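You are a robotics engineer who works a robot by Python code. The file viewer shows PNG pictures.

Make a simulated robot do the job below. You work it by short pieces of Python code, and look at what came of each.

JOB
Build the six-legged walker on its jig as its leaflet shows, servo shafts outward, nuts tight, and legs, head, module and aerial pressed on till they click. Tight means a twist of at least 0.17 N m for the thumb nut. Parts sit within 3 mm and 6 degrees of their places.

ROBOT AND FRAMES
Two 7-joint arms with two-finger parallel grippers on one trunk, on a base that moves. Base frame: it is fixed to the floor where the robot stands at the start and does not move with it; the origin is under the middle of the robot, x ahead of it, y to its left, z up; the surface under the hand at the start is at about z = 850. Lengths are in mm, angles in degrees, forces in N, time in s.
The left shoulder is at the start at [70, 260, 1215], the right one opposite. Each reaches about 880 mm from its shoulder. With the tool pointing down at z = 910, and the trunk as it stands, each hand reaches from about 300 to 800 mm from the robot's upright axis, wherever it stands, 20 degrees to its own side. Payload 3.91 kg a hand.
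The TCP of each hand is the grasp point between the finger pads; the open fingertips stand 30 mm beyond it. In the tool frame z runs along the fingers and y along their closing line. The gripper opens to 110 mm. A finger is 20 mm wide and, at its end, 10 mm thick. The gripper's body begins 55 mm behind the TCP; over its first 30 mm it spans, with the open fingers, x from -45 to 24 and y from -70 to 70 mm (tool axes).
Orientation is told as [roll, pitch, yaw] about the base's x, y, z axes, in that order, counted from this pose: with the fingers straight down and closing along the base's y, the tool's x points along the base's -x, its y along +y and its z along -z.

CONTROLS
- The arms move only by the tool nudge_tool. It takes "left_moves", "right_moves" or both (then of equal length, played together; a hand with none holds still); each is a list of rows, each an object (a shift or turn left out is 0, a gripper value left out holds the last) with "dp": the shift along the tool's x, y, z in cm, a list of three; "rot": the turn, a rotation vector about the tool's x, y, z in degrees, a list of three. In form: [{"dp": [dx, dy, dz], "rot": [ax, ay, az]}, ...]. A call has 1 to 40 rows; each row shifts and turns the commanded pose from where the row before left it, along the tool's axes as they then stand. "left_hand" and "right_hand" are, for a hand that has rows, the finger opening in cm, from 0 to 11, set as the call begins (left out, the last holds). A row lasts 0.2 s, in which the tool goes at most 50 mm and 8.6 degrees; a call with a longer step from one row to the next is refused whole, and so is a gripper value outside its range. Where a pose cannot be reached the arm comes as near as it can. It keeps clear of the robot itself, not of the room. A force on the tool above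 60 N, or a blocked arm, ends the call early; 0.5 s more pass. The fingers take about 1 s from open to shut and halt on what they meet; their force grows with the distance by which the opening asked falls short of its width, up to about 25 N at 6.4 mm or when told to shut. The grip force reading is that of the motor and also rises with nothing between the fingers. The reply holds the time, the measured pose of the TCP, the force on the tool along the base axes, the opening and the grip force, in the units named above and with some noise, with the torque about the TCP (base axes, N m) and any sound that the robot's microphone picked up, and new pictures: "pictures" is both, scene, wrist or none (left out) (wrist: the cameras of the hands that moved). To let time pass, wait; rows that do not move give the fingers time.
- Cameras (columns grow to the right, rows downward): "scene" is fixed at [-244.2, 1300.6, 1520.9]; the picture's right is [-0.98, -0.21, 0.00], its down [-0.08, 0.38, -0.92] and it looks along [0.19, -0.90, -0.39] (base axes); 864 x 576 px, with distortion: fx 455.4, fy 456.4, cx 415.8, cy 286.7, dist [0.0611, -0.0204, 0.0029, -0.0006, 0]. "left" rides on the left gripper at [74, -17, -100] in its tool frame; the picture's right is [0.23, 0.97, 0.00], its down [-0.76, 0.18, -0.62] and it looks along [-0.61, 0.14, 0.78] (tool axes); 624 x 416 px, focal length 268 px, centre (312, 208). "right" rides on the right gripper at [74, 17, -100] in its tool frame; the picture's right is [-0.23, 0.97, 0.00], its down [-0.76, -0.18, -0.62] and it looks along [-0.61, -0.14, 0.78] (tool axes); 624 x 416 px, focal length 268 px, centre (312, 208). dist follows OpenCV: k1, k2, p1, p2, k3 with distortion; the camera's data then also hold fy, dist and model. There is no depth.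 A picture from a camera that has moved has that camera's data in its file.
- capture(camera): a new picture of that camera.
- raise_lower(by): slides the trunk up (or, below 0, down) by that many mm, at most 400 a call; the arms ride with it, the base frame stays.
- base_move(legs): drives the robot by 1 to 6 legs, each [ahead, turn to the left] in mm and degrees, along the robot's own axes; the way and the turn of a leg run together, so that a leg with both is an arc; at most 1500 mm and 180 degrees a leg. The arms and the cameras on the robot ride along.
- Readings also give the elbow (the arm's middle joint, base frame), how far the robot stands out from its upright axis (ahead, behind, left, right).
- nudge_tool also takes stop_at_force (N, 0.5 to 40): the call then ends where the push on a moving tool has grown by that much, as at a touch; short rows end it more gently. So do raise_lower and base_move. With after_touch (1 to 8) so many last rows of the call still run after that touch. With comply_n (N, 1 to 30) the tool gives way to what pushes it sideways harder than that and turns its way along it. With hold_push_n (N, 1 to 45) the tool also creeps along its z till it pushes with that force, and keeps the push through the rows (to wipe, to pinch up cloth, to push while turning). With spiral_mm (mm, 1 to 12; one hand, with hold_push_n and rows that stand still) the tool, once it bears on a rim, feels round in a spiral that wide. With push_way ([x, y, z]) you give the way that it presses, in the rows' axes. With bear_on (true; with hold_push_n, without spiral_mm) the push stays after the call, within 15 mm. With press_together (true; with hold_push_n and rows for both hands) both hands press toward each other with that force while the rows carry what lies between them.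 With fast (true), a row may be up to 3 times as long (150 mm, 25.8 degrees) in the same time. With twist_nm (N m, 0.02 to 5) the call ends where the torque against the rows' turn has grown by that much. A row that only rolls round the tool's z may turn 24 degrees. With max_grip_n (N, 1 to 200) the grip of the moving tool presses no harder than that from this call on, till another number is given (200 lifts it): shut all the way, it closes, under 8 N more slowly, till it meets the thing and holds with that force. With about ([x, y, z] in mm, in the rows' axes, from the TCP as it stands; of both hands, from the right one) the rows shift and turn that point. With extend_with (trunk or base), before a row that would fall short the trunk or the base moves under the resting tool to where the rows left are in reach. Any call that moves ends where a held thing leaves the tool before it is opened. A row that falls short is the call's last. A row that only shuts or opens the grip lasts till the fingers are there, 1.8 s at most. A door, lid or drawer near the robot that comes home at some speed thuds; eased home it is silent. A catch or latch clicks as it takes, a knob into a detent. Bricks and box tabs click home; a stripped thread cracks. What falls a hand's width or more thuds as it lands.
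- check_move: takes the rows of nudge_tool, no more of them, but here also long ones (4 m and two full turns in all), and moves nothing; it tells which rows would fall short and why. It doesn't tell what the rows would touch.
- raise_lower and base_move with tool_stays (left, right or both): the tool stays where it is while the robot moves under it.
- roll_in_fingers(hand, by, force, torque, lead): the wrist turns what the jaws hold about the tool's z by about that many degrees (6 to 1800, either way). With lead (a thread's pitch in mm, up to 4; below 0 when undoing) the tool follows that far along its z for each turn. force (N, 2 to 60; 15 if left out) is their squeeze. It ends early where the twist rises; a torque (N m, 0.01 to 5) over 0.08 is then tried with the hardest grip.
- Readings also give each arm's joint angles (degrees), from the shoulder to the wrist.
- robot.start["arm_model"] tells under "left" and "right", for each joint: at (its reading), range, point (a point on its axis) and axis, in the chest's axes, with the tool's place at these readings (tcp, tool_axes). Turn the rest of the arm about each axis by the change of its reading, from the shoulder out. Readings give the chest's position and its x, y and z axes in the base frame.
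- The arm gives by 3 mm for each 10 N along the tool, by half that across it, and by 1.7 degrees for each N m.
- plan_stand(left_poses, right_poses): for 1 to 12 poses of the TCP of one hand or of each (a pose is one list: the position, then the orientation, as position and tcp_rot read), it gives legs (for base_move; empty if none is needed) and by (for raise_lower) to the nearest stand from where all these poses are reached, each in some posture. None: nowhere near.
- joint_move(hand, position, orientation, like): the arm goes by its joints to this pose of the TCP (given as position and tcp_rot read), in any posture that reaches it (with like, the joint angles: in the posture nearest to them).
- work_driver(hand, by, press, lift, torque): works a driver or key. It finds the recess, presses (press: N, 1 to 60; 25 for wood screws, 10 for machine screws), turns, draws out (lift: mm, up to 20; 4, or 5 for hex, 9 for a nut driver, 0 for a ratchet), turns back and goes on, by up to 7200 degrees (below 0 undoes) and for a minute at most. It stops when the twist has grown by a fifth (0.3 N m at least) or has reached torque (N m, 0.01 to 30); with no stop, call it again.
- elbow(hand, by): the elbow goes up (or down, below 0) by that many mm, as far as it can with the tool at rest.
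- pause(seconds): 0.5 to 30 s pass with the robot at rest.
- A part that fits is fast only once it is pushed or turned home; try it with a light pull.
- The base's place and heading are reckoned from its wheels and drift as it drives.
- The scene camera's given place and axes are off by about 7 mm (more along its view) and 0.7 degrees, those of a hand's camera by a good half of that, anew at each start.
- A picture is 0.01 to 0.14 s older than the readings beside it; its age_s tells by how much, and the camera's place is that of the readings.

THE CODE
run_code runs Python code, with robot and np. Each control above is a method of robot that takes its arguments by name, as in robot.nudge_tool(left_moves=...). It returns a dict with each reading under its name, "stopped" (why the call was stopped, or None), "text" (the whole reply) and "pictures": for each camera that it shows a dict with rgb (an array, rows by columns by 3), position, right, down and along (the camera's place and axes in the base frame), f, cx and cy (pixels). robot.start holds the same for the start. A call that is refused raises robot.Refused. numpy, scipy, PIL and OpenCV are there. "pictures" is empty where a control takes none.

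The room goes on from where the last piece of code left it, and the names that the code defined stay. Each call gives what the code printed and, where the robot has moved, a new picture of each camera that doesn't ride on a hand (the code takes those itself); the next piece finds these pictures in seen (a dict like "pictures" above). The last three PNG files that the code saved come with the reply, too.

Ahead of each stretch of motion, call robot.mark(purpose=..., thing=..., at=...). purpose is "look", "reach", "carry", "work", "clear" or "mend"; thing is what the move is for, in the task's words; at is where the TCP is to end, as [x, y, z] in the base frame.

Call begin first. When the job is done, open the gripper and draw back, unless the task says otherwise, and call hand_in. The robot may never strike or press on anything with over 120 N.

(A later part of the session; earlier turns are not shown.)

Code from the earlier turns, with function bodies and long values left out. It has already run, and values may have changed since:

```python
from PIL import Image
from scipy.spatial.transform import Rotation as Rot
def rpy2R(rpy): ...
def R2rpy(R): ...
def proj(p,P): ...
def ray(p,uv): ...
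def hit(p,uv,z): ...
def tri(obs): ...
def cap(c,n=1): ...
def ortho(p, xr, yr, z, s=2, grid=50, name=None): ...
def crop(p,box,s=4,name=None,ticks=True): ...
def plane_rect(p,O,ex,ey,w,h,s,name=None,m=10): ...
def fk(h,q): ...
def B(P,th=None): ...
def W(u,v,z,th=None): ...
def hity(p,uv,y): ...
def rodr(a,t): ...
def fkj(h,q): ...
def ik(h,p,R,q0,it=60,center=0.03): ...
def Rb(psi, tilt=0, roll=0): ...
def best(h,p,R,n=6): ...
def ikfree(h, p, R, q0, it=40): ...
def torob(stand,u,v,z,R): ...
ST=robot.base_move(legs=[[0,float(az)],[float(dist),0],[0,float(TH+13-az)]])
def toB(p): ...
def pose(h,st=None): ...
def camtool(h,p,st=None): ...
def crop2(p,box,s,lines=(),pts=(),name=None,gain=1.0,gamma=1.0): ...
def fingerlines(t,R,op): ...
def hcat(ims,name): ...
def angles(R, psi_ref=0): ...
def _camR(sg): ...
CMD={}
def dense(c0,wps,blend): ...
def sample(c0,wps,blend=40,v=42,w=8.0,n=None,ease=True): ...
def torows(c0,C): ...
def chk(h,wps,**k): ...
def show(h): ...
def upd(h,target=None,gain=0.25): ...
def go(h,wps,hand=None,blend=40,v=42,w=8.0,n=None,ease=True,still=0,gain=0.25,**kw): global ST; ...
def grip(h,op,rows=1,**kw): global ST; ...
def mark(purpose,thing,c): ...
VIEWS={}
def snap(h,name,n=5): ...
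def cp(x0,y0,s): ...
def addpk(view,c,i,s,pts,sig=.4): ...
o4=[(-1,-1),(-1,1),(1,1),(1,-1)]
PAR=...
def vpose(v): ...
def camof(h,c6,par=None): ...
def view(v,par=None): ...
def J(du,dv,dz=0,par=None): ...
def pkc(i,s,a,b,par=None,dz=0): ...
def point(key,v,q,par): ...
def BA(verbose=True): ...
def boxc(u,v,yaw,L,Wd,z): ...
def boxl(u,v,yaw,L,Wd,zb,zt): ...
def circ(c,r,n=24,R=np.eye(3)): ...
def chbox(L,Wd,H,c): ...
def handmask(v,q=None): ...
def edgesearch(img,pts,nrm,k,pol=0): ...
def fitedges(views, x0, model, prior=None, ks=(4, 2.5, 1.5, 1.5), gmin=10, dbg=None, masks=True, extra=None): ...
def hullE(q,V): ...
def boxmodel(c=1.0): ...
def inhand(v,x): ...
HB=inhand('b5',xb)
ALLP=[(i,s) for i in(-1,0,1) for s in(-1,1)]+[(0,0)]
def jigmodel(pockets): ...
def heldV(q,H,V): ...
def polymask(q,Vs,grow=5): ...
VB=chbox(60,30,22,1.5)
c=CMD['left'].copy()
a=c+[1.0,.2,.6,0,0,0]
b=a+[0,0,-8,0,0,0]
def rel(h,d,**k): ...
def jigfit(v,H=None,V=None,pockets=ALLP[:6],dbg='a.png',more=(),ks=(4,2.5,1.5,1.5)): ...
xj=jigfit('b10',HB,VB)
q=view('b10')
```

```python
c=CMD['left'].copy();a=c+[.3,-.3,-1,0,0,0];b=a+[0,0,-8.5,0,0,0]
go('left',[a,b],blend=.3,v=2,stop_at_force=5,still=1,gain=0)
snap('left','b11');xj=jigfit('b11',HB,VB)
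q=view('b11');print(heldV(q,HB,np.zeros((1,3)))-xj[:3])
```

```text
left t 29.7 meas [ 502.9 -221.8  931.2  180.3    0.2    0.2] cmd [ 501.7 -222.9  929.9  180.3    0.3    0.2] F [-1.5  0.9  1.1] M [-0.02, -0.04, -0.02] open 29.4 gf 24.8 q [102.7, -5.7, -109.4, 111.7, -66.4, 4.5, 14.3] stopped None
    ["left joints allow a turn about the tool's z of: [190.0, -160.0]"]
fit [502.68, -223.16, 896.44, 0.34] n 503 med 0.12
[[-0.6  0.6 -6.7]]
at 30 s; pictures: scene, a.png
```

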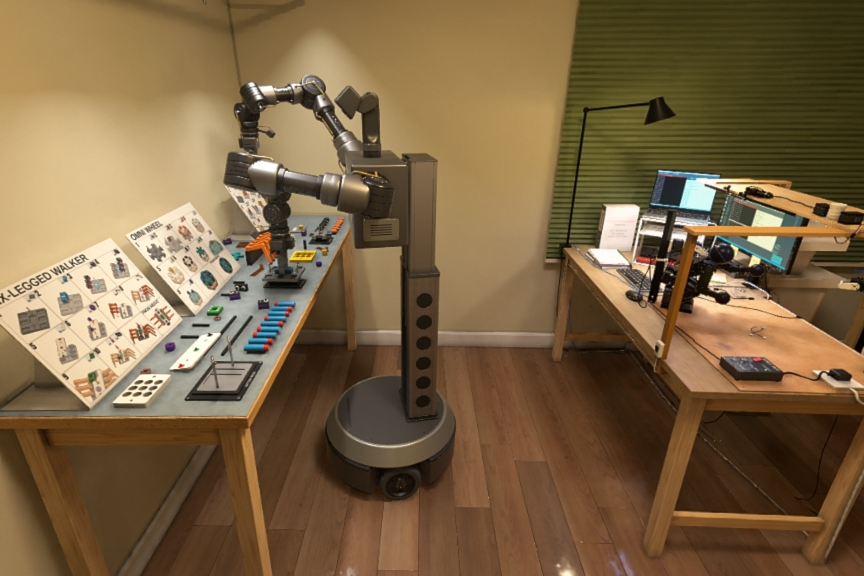

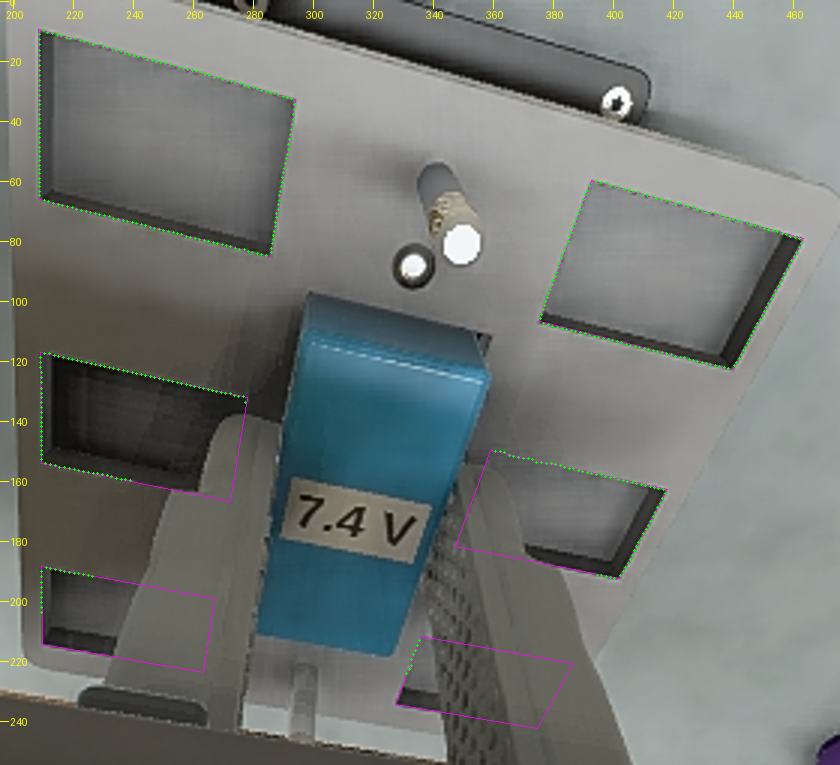

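```python
mark('clear','battery',(502,-222,975))
grip('left',38)
mark('reach','servo',(515,-21.8,892))
c=CMD['left']
go('left',[(c[0],c[1],978,180.3),(515,-80,975,196.5),(515,-21.8,935,196.5)],blend=35)
snap('left','s1a');xs1=fitedges(['s1a'],[514.8,-21.8,16.5,34,20,26,850],boxmodel(.8),[10,10,10,.3,.3,.3,.01],dbg='a.png')
crop2(view('s1a'),(100,0,600,290),3,name='b.png',gamma=.8)
```

```text
left t 30.3 meas [ 503.1 -221.9  931.1  180.3    0.2    0.2] cmd [ 501.7 -222.9  929.9  180.3    0.3    0.2] F [-0.2  0.4  0.2] M [-0.03, 0.01, 0.01] open 38.3 gf 0.0 q [102.7, -5.8, -109.4, 111.6, -66.5, 4.6, 14.2] stopped None
    ["left joints allow a turn about the tool's z of: [190.0, -160.0]"]
left t 32.7 meas [517.6 -19.7 935.7 196.6  -0.3  -0.4] cmd [515.6 -21.3 935.2 196.5  -0.1  -0.1] F [0.1 0.1 0.1] M [-0.03, -0.04, 0.0] open 38.3 gf 0.0 q [103.6, 25.3, -114.0, 121.4, -68.0, 1.0, 8.2] stopped None
    ["left joints allow a turn about the tool's z of: [180.0, -160.0]"]
fit [515.58, -21.69, 16.99, 33.35, 19.31, 25.85, 850.0] n 103 med 0.14
at 33 s; pictures: scene, a.png, b.png
```

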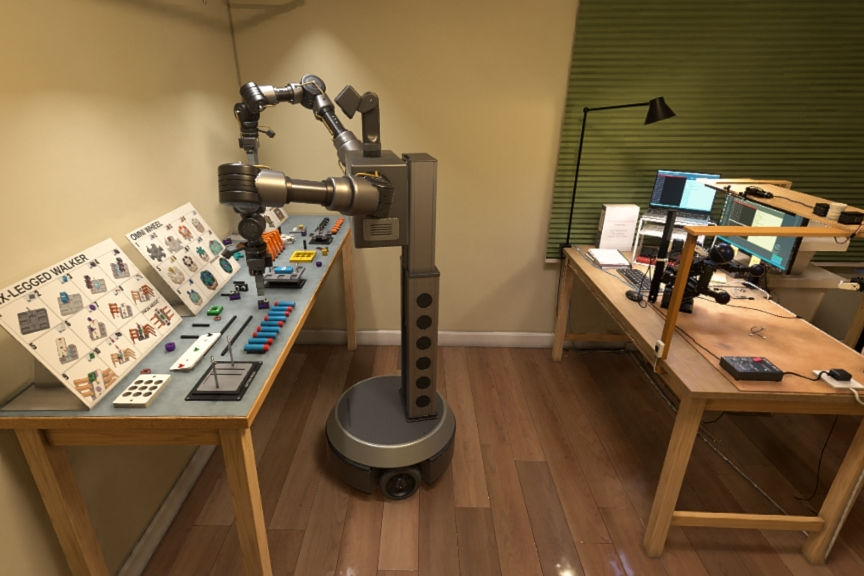

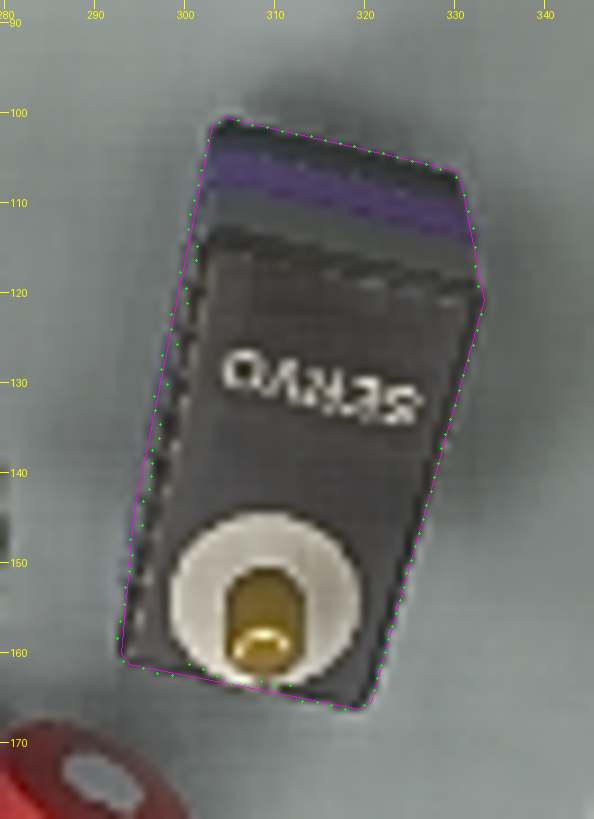

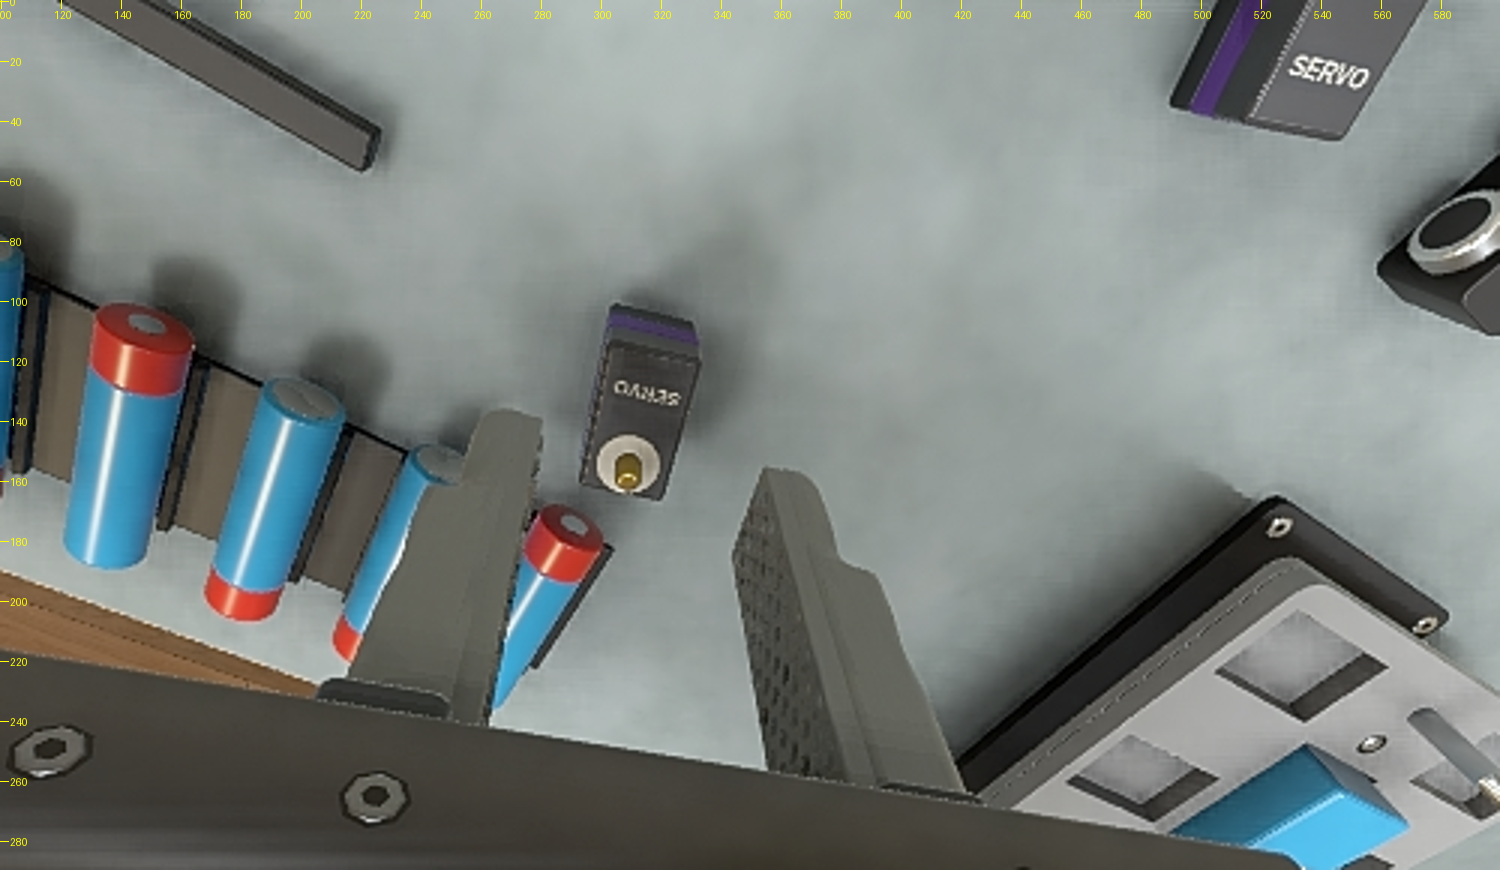

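```python
def aim(h,v,t):
    t=np.r_[t,np.zeros(6-len(t))];c6=view(v)['c6'];o=CMD[h]+(t-c6);o[4:]=t[4:]-.5*(c6[4:]-CMD[h][4:]);return o
SV=boxmodel(1.2);VS=chbox(34,20,26,1.2)
def servofit(v,u_,v_,yaw,dbg='a.png',ks=(4,2.5,1.5,1.5),**k): return fitedges([v],[u_,v_,yaw,33.7,19.7,26,850],SV,[10,10,10,.2,.2,.05,.01],dbg=dbg,ks=ks,**k)
t=aim('left','s1a',[515.6,-21.7,892,197])
a=t.copy();a[2]=920
go('left',[a,t],blend=8,v=20,stop_at_force=6)
snap('left','s1b');xs1=servofit('s1b',515.6,-21.7,17,'a.png');H=inhand('s1b',xs1)
if not ST['stopped'] and abs(H[0][0])<3 and abs(H[0][1])<3:
    grip('left',0);snap('left','s1c');c6=view('s1c')['c6'];xs1=servofit('s1c',xs1[0],xs1[1],c6[3]-180,'b.png');HS=inhand('s1c',xs1)
```

```text
left t 34.9 meas [515.4 -22.  891.4 196.6  -0.2  -0.4] cmd [514.5 -21.8 891.3 196.9   0.   -0. ] F [-0.1  0.2  0.5] M [-0.01, 0.02, 0.01] open 38.3 gf 0.1 q [98.5, 24.3, -117.1, 118.7, -65.3, -4.4, 6.1] stopped None
    ["left joints allow a turn about the tool's z of: [180.0, -160.0]"]
fit [514.7, -22.01, 17.28, 33.85, 19.67, 26.0, 850.0] n 128 med 0.19
in hand [-0.84, -0.23, 40.92] dyaw -179.38
left t 35.7 meas [515.5 -22.  891.4 197.1  -0.3  -0.3] cmd [514.5 -21.8 891.3 196.9   0.   -0. ] F [-0.2 -0.5  0.7] M [0.03, 0.03, 0.01] open 18.9 gf 25.1 q [98.5, 24.2, -117.0, 118.7, -65.4, -4.4, 6.6] stopped None
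    ["left joints allow a turn about the tool's z of: [180.0, -160.0]"]
fit [514.05, -22.52, 16.93, 33.94, 19.75, 26.01, 850.0] n 55 med 0.08
in hand [-1.11, -0.13, 41.31] dyaw -180.09
at 36 s; pictures: scene, a.png, b.png
```

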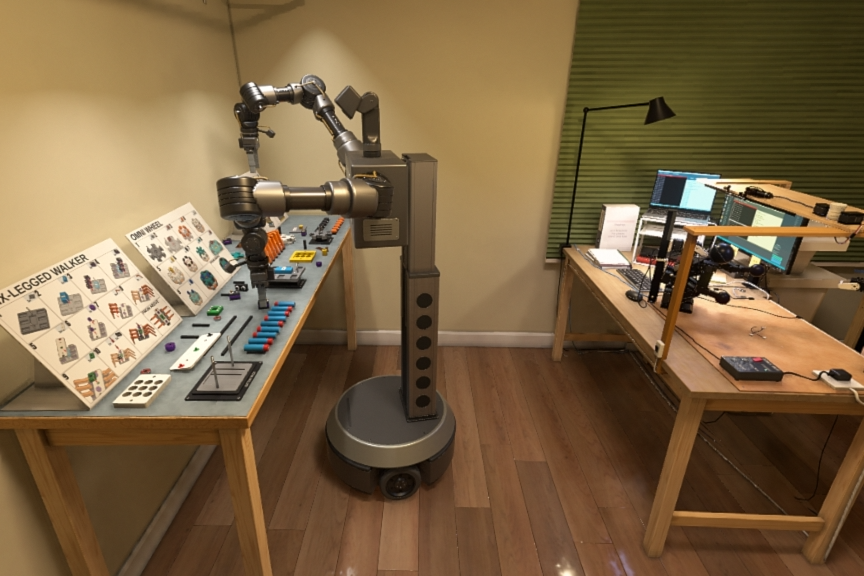

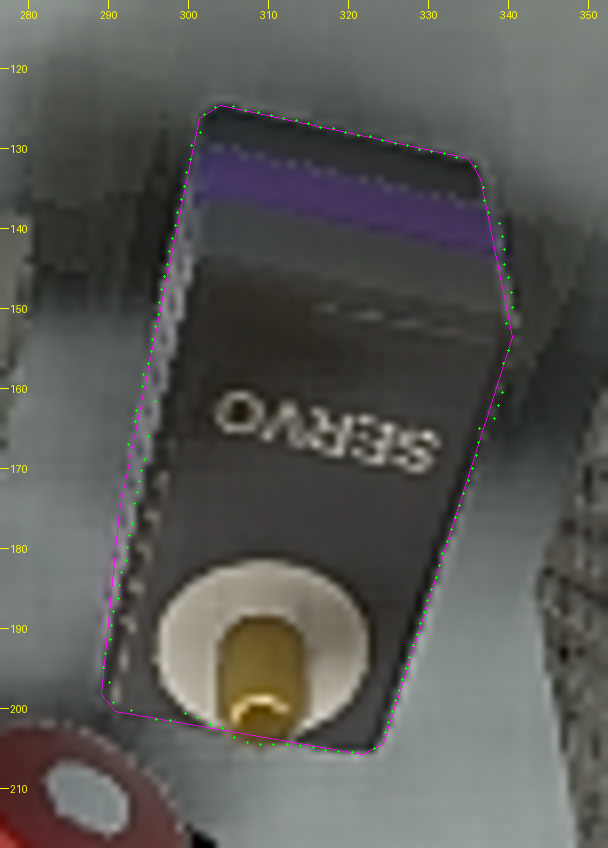

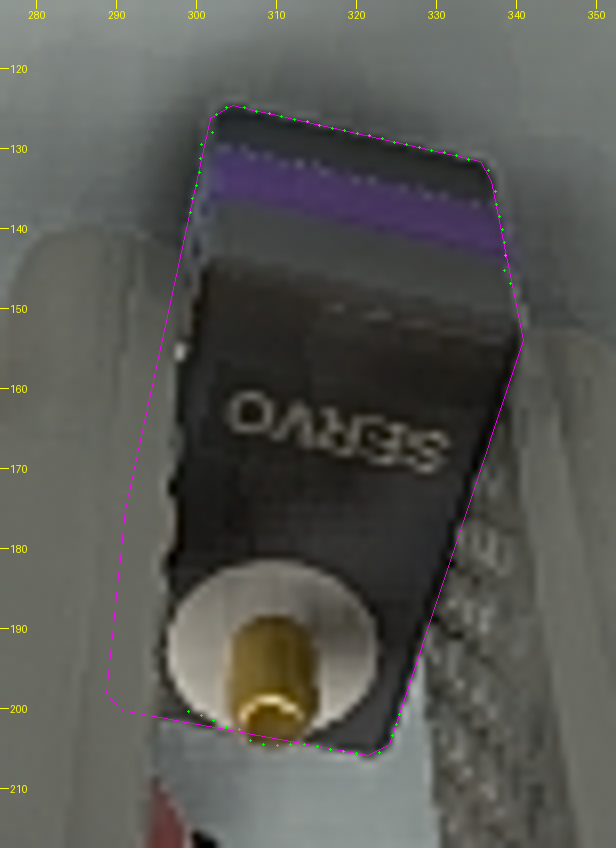

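```python
PAR['jig']=np.array([502.2,-222.6,896.7,0.28])
def pocket(i,s,xj=None,dz=0): return J(45*i,40*s,dz,None if xj is None else {'jig':xj})
def tcpfor(H,P,ang): return np.r_[np.array(P)-Rb(*ang)@H[0],ang]
BATV=lambda: VB@Rot.from_euler('z',PAR['jig'][3],degrees=True).as_matrix().T+J(0,0,-7)
STUDS=lambda:[np.array(circ(J(50*k,0,0),3.5,8)+circ(J(50*k,0,36),3.5,8)) for k in(-1,1)]
PLACED=[]
def servoV(i,s): return np.vstack([VS,[[0,0,36]]])@Rot.from_euler('z',PAR['jig'][3]+90,degrees=True).as_matrix().T+pocket(i,s,dz=-7)
def jigfit2(v,H,V,dbg='a.png',**k):
    return jigfit(v,H,V,[p for p in ALLP[:6] if p not in PLACED],dbg,[BATV()]+STUDS()+[servoV(*p) for p in PLACED],**k)
HS=(np.array([-1.0,-.1,41.1]),HS[1])
t=tcpfor(HS,pocket(-1,1,dz=3),[90.3,0,0]);a=t.copy();a[2]=970
c=CMD['left'].copy();c[2]=975
r=chk('left',[c,a,t],blend=[40,22])
if 'short' not in r['text']:
    mark('carry','servo',t-[0,0,10,0,0,0])
    go('left',[c,a,t],blend=[40,22])
    snap('left','s1d');xj=jigfit2('s1d',HS,VS)
    q=view('s1d');print(heldV(q,HS,np.zeros((1,3)))-pocket(-1,1,xj), q['c6'])
    crop2(q,(200,60,440,250),6,[[pkc(-1,1,a,b,{'jig':xj,'pk':PAR['pk']}) for a,b in o4+o4[:1]]],name='b.png',gamma=.7)
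```

```text
18 every row is in reach
left t 39.8 meas [ 457.  -182.3  941.7   90.3    0.1    0.2] cmd [ 456.9 -183.4  941.    90.3    0.     0. ] F [-0.1  0.1 -0.7] M [-0.03, 0.03, 0.0] open 18.9 gf 25.1 q [105.1, -1.1, -109.5, 126.1, -65.5, 0.7, -67.1] stopped None
    ["left joints allow a turn about the tool's z of: [100.0, -240.0]"]
fit [502.28, -222.68, 896.51, 0.35] n 356 med 0.1
[[0.3 0.9 3.5]] [ 457.1 -183.1  941.2   90.3    0.1    0.2]
at 40 s; pictures: scene, a.png, b.png
```

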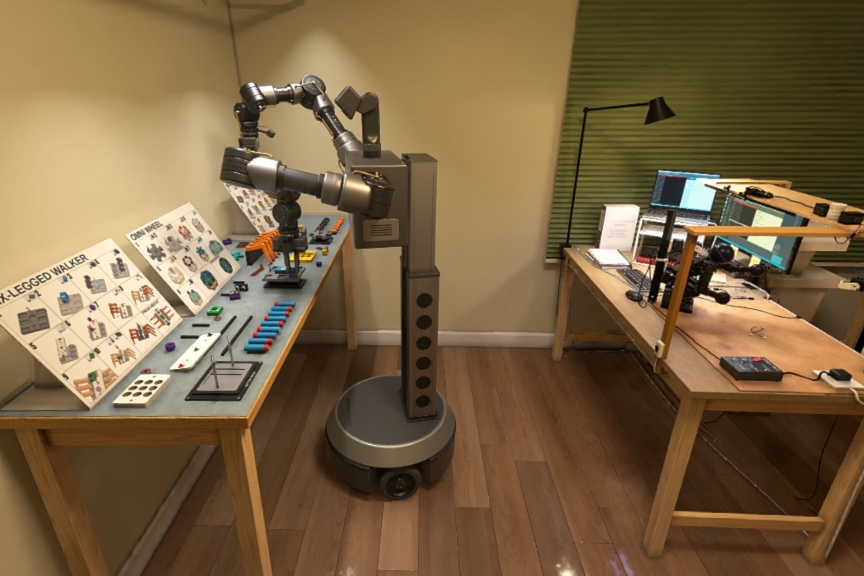

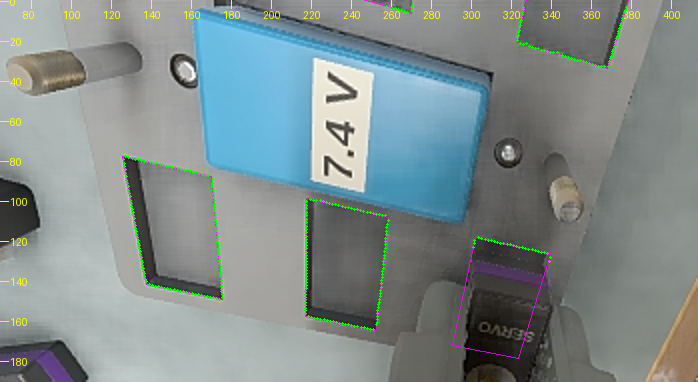

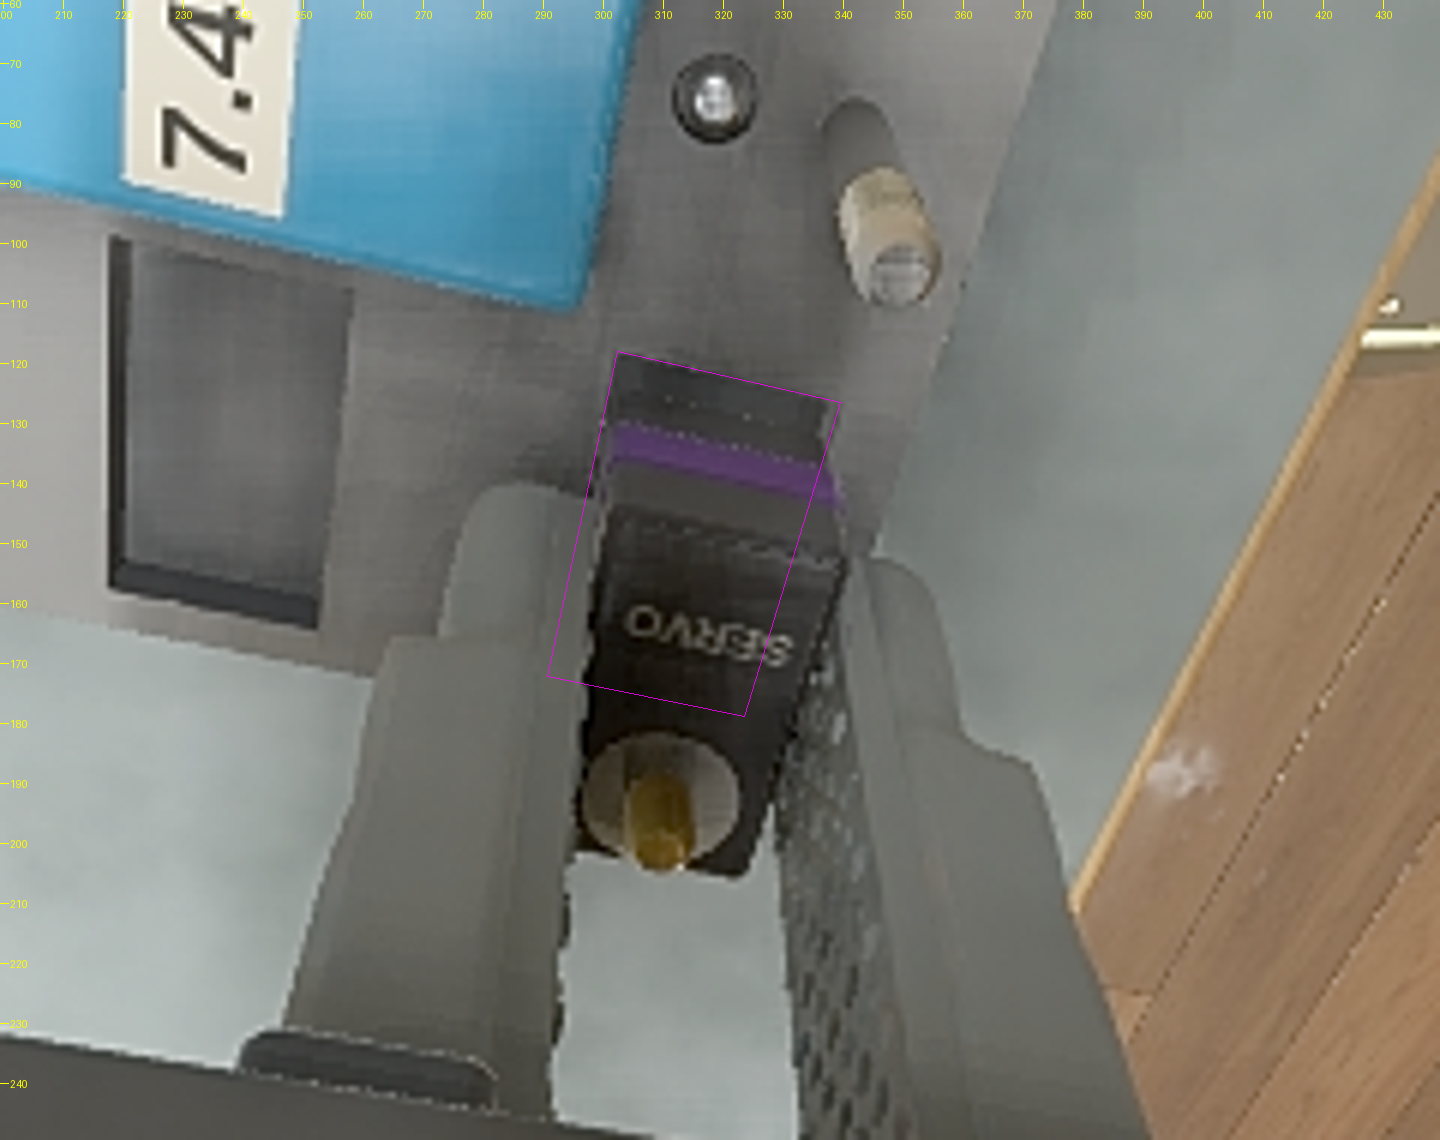

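```python
def insert(h,err,depth=7.6,g=.85,f=5):
    c=CMD[h].copy();a=c+[-err[0]*g,-err[1]*g,-.6,0,0,0];b=a.copy();b[2]=c[2]-err[2]-depth
    go(h,[a,b],blend=.3,v=2.2,stop_at_force=f,still=1,gain=0)
def servoerr(h,v,H,pk,dbg='a.png'):
    snap(h,v);xj=jigfit2(v,H,VS,dbg);q=view(v);e=heldV(q,H,np.zeros((1,3)))[0]-pocket(*pk,xj);print('err',np.round(e,2).tolist(),'yaw',round((q['c6'][3]-xj[3]+45)%90-45,2));return e
insert('left',[.3,.9,3.5])
e=servoerr('left','s1e',HS,(-1,1))
```

```text
left t 42.3 meas [ 457.8 -184.1  930.6   90.4    0.1    0.2] cmd [ 457.8 -184.1  930.6   90.4    0.1    0.2] F [-0.1  0.5  1.7] M [-0.02, 0.0, 0.04] open 18.9 gf 24.5 q [103.8, -1.5, -110.4, 125.3, -65.5, -0.5, -67.6] stopped stopped in row 9 (left hand): the force on the tool changed by as much as was asked; the commanded pose now lies on the row's line, as far along as the tool got
    ["left joints allow a turn about the tool's z of: [100.0, -240.0]", "stopped in row 9 (left hand): the force on the tool changed by as much as was asked; the commanded pose now lies on the row's line, as far along as the tool got"]
fit [502.75, -222.37, 895.89, 0.3] n 361 med 0.13
err [0.47, -0.56, -6.28] yaw 0.06
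at 42 s; pictures: scene, a.png
```

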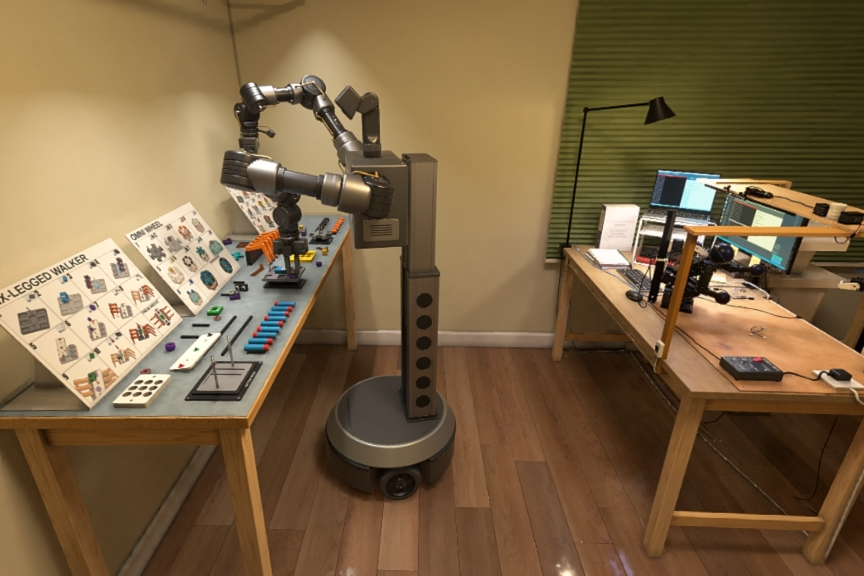

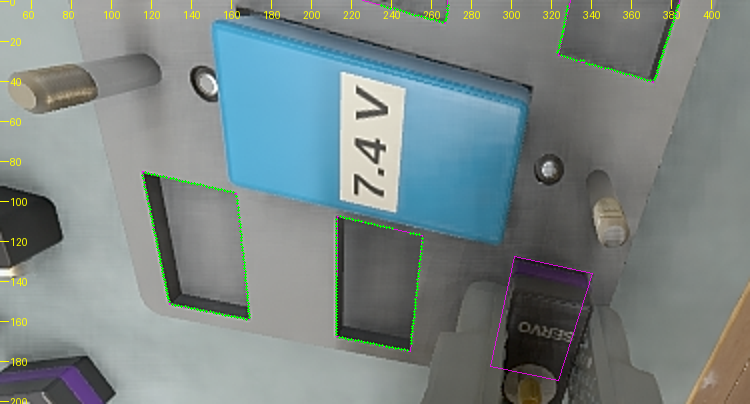

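```python
PLACED.append((-1,1))
mark('clear','servo',(457,-183,975))
grip('left',32)
mark('reach','servo',(634,-87,892))
c=CMD['left'].copy();c[2]=985
go('left',[c,(634,-87,975,200.8),(634,-87,930,200.8)],blend=[28,35],hand=34)
snap('left','s2a');xs2=servofit('s2a',634,-87,20.8,'a.png')
crop2(view('s2a'),(0,0,624,290),2.4,name='b.png',gamma=.8)
```

```text
left t 43.0 meas [ 457.9 -184.3  930.5   90.4    0.1    0.2] cmd [ 457.8 -184.1  930.6   90.4    0.1    0.2] F [-0.2 -0.2 -0.3] M [0.0, 0.02, -0.03] open 32.0 gf 0.1 q [103.8, -1.5, -110.4, 125.3, -65.5, -0.5, -67.6] stopped None
    ["left joints allow a turn about the tool's z of: [100.0, -240.0]"]
left t 47.1 meas [635.5 -87.6 932.5 200.5   0.2  -0.1] cmd [634.4 -87.2 930.6 200.7   0.1  -0. ] F [ 0.3 -0.6 -0.9] M [0.01, -0.03, 0.03] open 33.8 gf 0.1 q [101.1, 8.8, -113.7, 89.3, -68.0, 11.3, -1.2] stopped None
    ["left joints allow a turn about the tool's z of: [180.0, -170.0]"]
fit [634.33, -88.36, 20.82, 33.94, 18.79, 26.0, 850.0] n 103 med 0.1
at 47 s; pictures: scene, a.png, b.png
```

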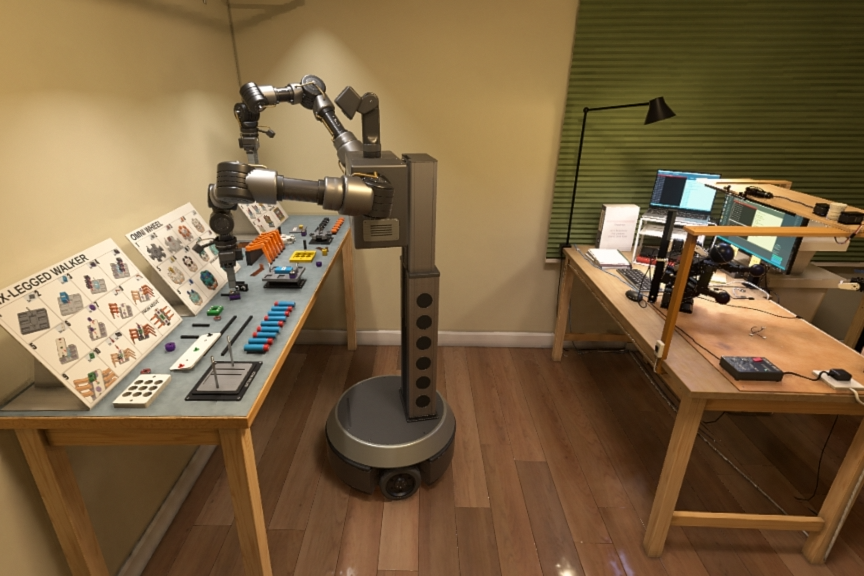

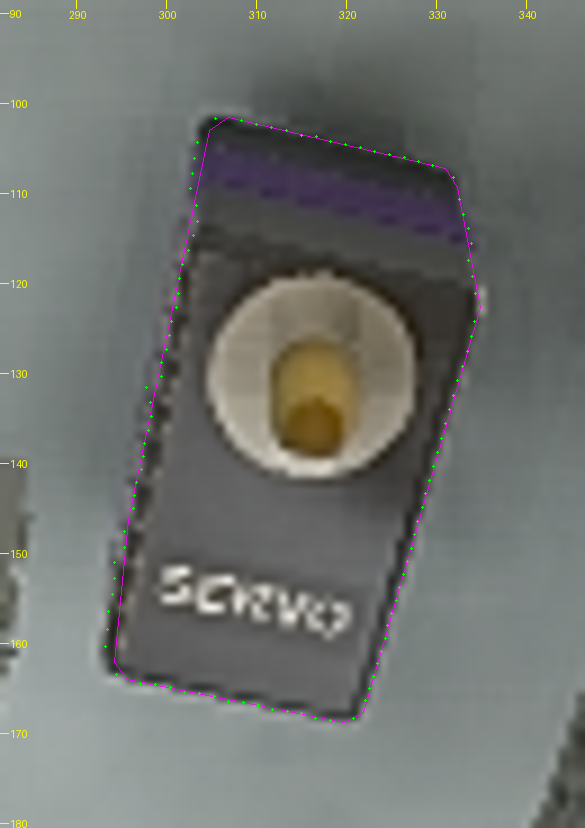

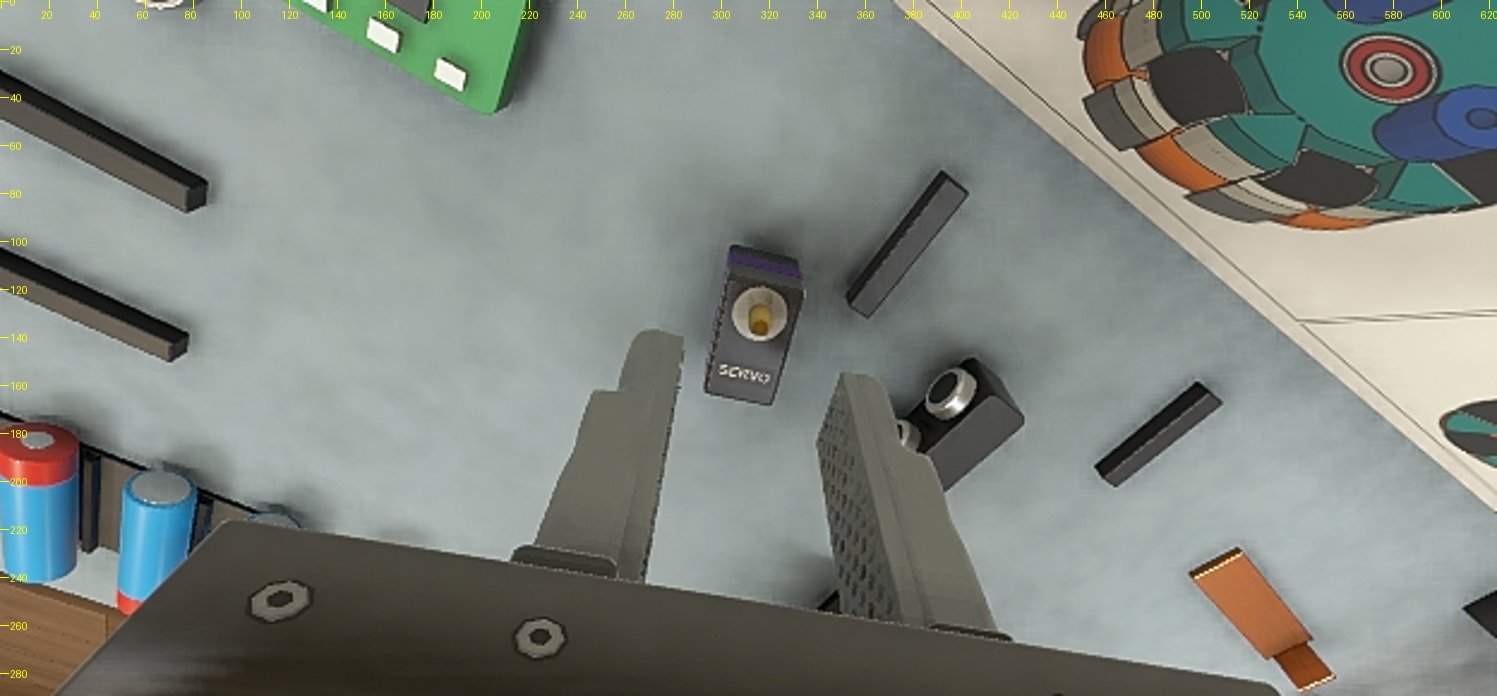

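```python
t=aim('left','s2a',[634.2,-87.9,892,200.8])
a=t.copy();a[2]=918
go('left',[a,t],blend=8,v=20,stop_at_force=6)
snap('left','s2b');xs=servofit('s2b',634.2,-87.9,20.8,'a.png');H=inhand('s2b',xs)
if not ST['stopped'] and abs(H[0][0])<3 and abs(H[0][1])<3:
    grip('left',0);snap('left','s2c');c6=view('s2c')['c6'];P=c6[:3]+Rb(*c6[3:])@[H[0][0],0,41.5];xs=servofit('s2c',P[0],P[1],c6[3]-180,'b.png');HS=inhand('s2c',xs)
    if 17<ST['left_opening']<21:
        t=tcpfor(HS,pocket(0,1,dz=3),[270.3,0,0]);a=t.copy();a[2]=980
        c=CMD['left'].copy();c[2]=985
        r=chk('left',[c,a,t],blend=[40,22])
        if 'short' not in r['text']:
            mark('carry','servo',t-[0,0,10,0,0,0])
            go('left',[c,a,t],blend=[40,22])
            e=servoerr('left','s2d',HS,(0,1),'c.png')
```

```text
left t 49.1 meas [634.1 -87.8 890.7 200.9  -0.   -0. ] cmd [633.5 -87.6 891.  200.9  -0.    0. ] F [-0.   0.3 -0.5] M [0.02, -0.01, -0.01] open 33.8 gf 0.0 q [96.7, 8.1, -115.3, 87.2, -65.9, 7.9, -1.9] stopped None
    ["left joints allow a turn about the tool's z of: [180.0, -180.0]"]
fit [633.41, -87.44, 20.58, 34.06, 19.85, 26.0, 850.0] n 117 med 0.18
in hand [-0.18, -0.84, 40.7] dyaw -180.37
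left t 50.0 meas [634.1 -89.  891.2 200.9  -0.   -0. ] cmd [633.5 -87.6 891.  200.9  -0.    0. ] F [0.1 0.1 0.5] M [0.02, -0.02, -0.02] open 19.1 gf 24.6 q [96.8, 8.1, -115.3, 87.2, -65.9, 7.9, -1.9] stopped None
    ["left joints allow a turn about the tool's z of: [180.0, -180.0]"]
fit [634.11, -88.26, 21.12, 33.86, 19.61, 26.01, 850.0] n 47 med 0.09
in hand [0.03, -0.11, 40.96] dyaw -179.84
14 every row is in reach
left t 53.2 meas [ 498.4 -183.6  940.2  270.    -0.2   -0.1] cmd [ 501.2 -182.9  940.5  270.2   -0.1   -0. ] F [ 0.1  0.1 -0.1] M [0.02, -0.01, -0.01] open 19.1 gf 25.2 q [103.8, 0.2, -109.3, 117.0, -67.0, 3.8, 103.1] stopped None
    ["left joints allow a turn about the tool's z of: [280.0, -70.0]"]
fit [502.71, -223.21, 896.75, 0.3] n 114 med 0.09
err [-2.71, -0.55, 2.87] yaw -0.22
at 53 s; pictures: scene, a.png, b.png, c.png
```

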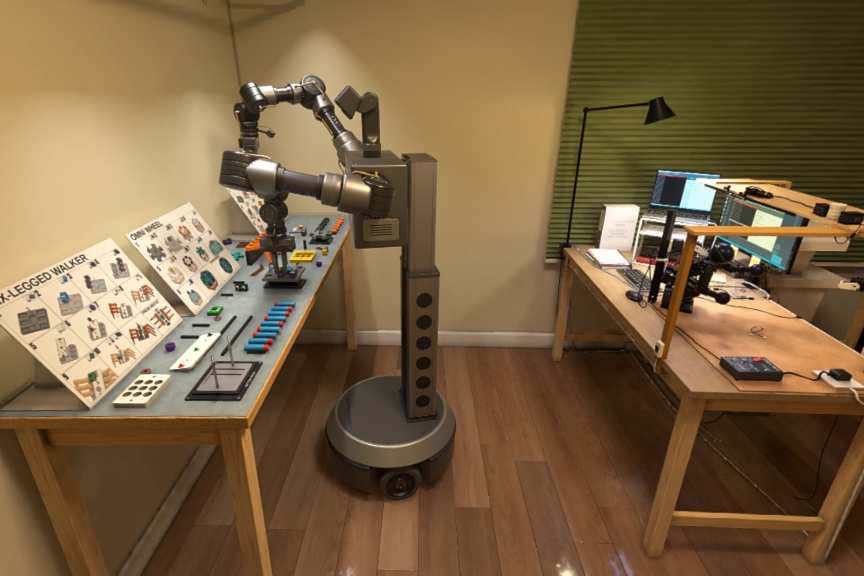

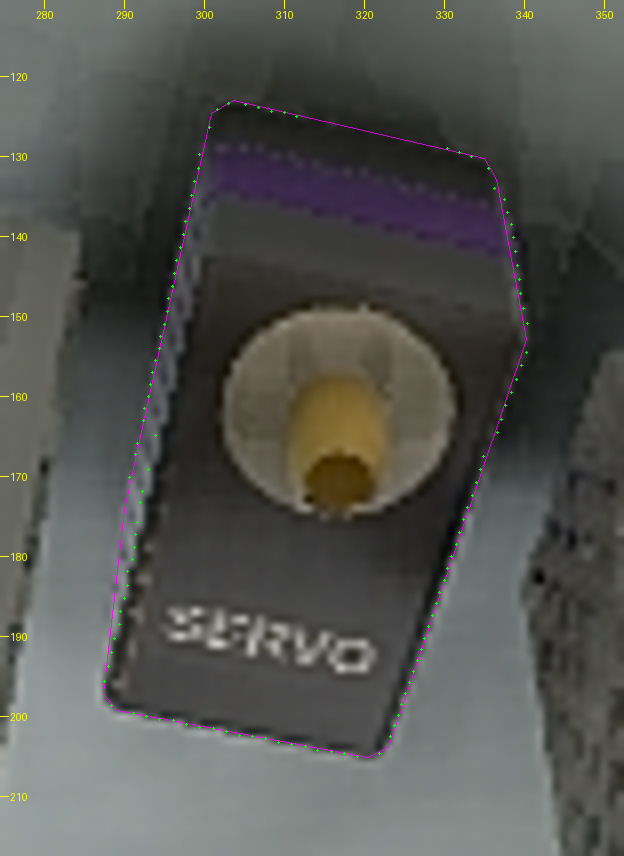

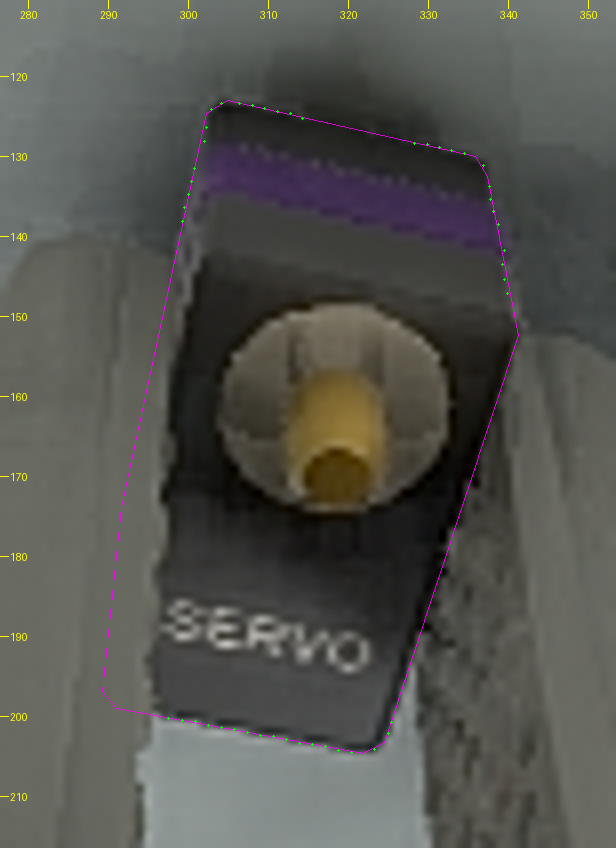

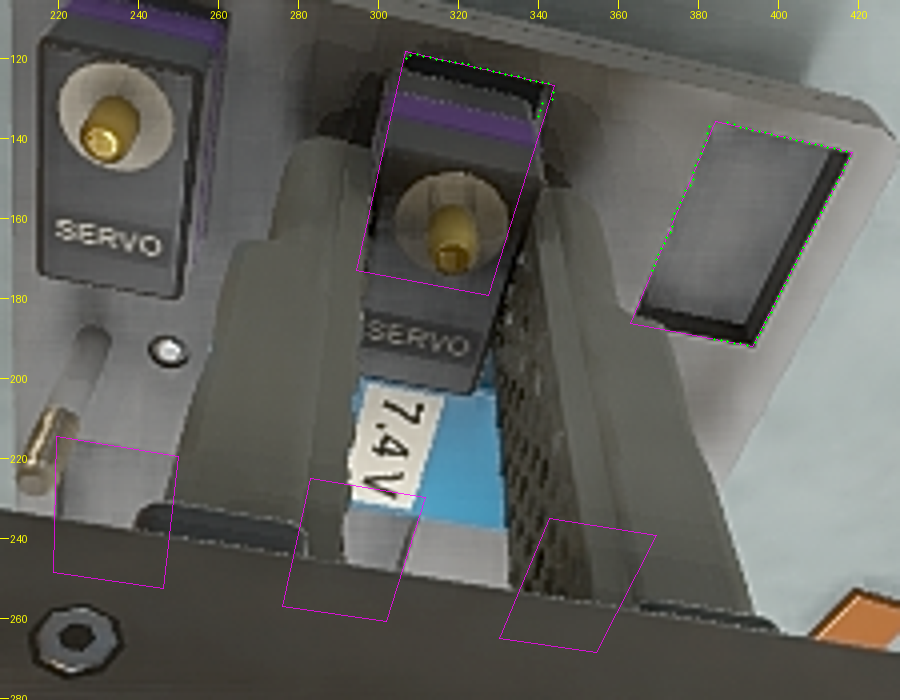

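```python
rel('left',[2.2,.45,-1.0,.2],v=3,gain=0,still=1)
e=servoerr('left','s2e',HS,(0,1),'c.png')
if np.abs(e[:2]).max()<1.2:
    insert('left',e,g=.7)
    e=servoerr('left','s2f',HS,(0,1),'c.png')
```

```text
left t 53.6 meas [ 501.4 -181.9  939.8  270.6   -0.3   -0. ] cmd [ 503.4 -182.4  939.5  270.4   -0.1   -0. ] F [0.8 0.4 0.2] M [0.01, -0.02, -0.02] open 19.1 gf 24.8 q [103.6, 0.4, -109.5, 116.3, -67.0, 3.9, 102.9] stopped None
    ["left joints allow a turn about the tool's z of: [280.0, -70.0]"]
fit [502.19, -222.38, 896.64, 0.16] n 93 med 0.09
err [0.36, 0.21, 1.74] yaw 0.34
left t 55.0 meas [ 503.3 -182.7  939.2  270.6   -0.3   -0.1] cmd [ 503.3 -182.7  939.2  270.6   -0.3   -0.1] F [ 0.1  0.4 -0.1] M [-0.04, 0.01, -0.04] open 19.0 gf 24.9 q [103.4, 0.3, -109.5, 116.2, -67.0, 3.7, 102.7] stopped stopped in row 4 (left hand): the force on the tool changed by as much as was asked; the commanded pose now lies on the row's line, as far along as the tool got
    ["left joints allow a turn about the tool's z of: [280.0, -70.0]", "stopped in row 4 (left hand): the force on the tool changed by as much as was asked; the commanded pose now lies on the row's line, as far along as the tool got"]
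fit [502.73, -222.87, 897.34, 0.23] n 105 med 0.1
err [0.91, -0.36, 0.76] yaw 0.35
at 55 s; pictures: scene, c.png
```

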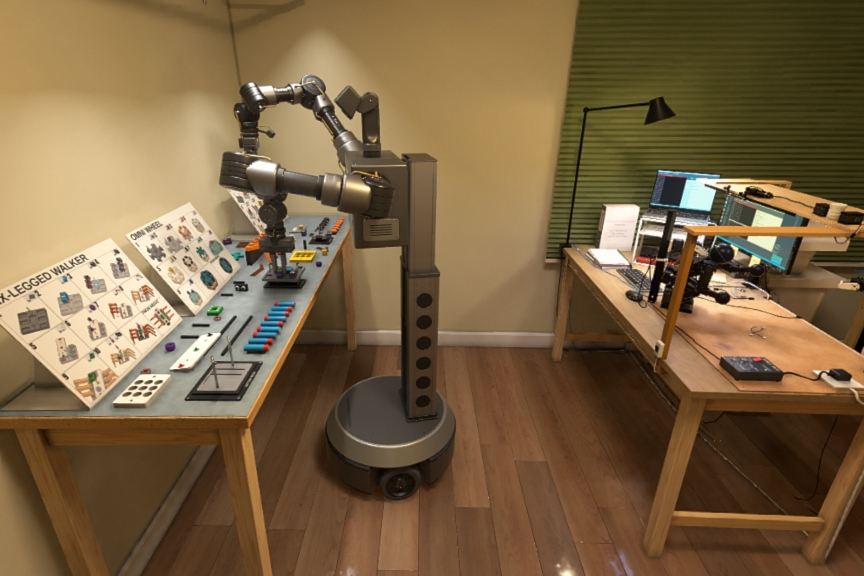

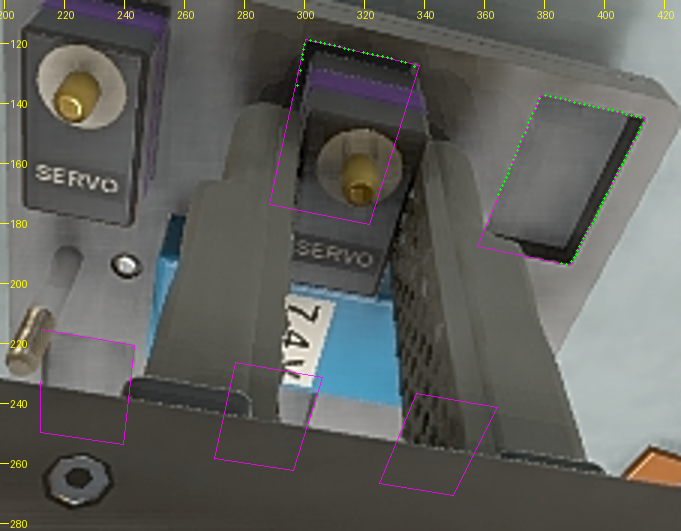

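```python
def slidein(h,d,push=4,n=3,still=5,**kw):
    global ST
    R=Rb(*CMD[h][3:]);dp=R.T@np.array([d[0],d[1],0])/10/n
    way=R.T@np.array([0,0,-1.])
    if abs(way[2])<.999: kw['push_way']=[float(x) for x in way]
    ST=robot.nudge_tool(**{h+'_moves':[{'dp':[float(x) for x in dp]}]*n+[{'dp':[0,0,0]}]*still},hold_push_n=push,**kw);upd(h);show(h)
slidein('left',[-1.3,.5])
e=servoerr('left','s2g',HS,(0,1),'c.png')
```

```text
left t 57.0 meas [ 502.1 -183.   930.6  270.6   -0.3   -0.1] cmd [ 502.1 -183.   930.6  270.6   -0.3   -0.1] F [ 0.2 -1.2  0.8] M [-0.02, -0.01, -0.02] open 19.0 gf 24.8 q [102.6, 0.2, -110.0, 116.2, -66.9, 2.7, 102.7] stopped None
    ["left joints allow a turn about the tool's z of: [280.0, -70.0]"]
fit [502.56, -223.1, 896.96, 0.37] n 76 med 0.05
err [-0.27, -0.13, -6.99] yaw 0.22
at 57 s; pictures: scene, c.png
```

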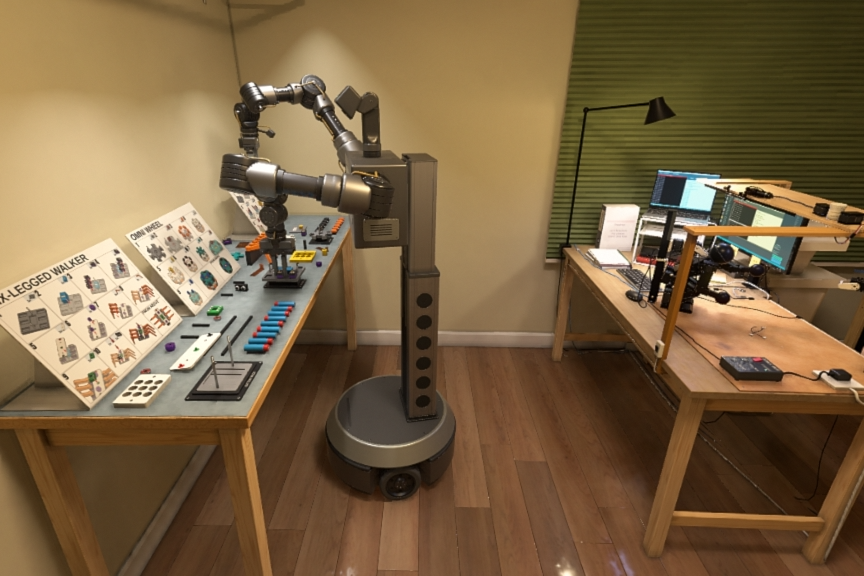

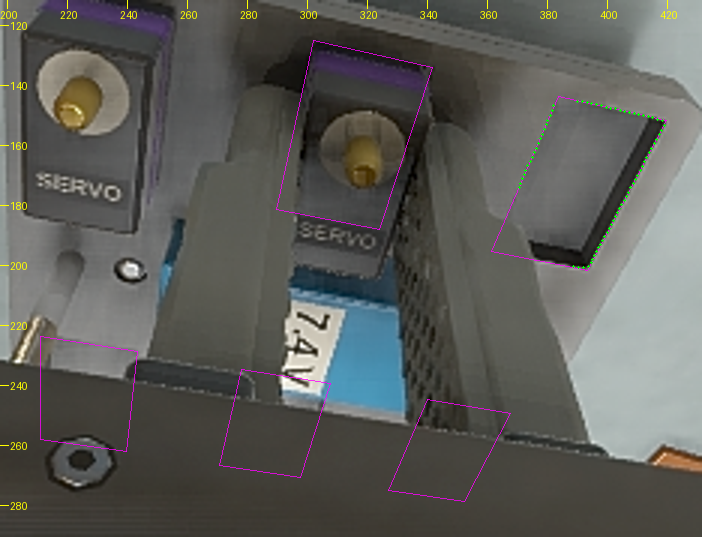

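```python
PLACED.append((0,1))
mark('clear','servo',(630,200,1020))
grip('left',28)
c=CMD['left'].copy();c[2]=1000
wp=[c,(630,200,1020,360,27)]
r=chk('left',wp,blend=35)
if 'short' not in r['text']:
    go('left',wp,blend=35)
    p=snap('left','leaf',10);Image.fromarray(p['rgb'][:300][::-1,::-1]).resize((1872,900),Image.LANCZOS).save('a.png')
```

```text
left t 57.7 meas [ 501.3 -183.4  930.3  270.6   -0.3   -0.1] cmd [ 502.1 -183.   930.6  270.6   -0.3   -0.1] F [0.4 0.  0.2] M [-0.02, 0.0, 0.02] open 27.9 gf 0.1 q [102.4, 0.1, -110.1, 116.0, -66.8, 2.6, 102.7] stopped None
    ["left joints allow a turn about the tool's z of: [280.0, -70.0]"]
16 every row is in reach
left t 61.4 meas [ 632.2  202.  1018.7  360.1   27.     0.4] cmd [ 630.5  200.5 1019.7  360.    27.     0.1] F [0.  0.2 0.6] M [-0.01, -0.01, -0.01] open 27.9 gf 0.1 q [106.3, 54.8, -107.4, 103.3, -61.9, -7.4, 125.5] stopped None
    ["left joints allow a turn about the tool's z of: [300.0, -50.0]"]
at 61 s; pictures: scene, a.png
```

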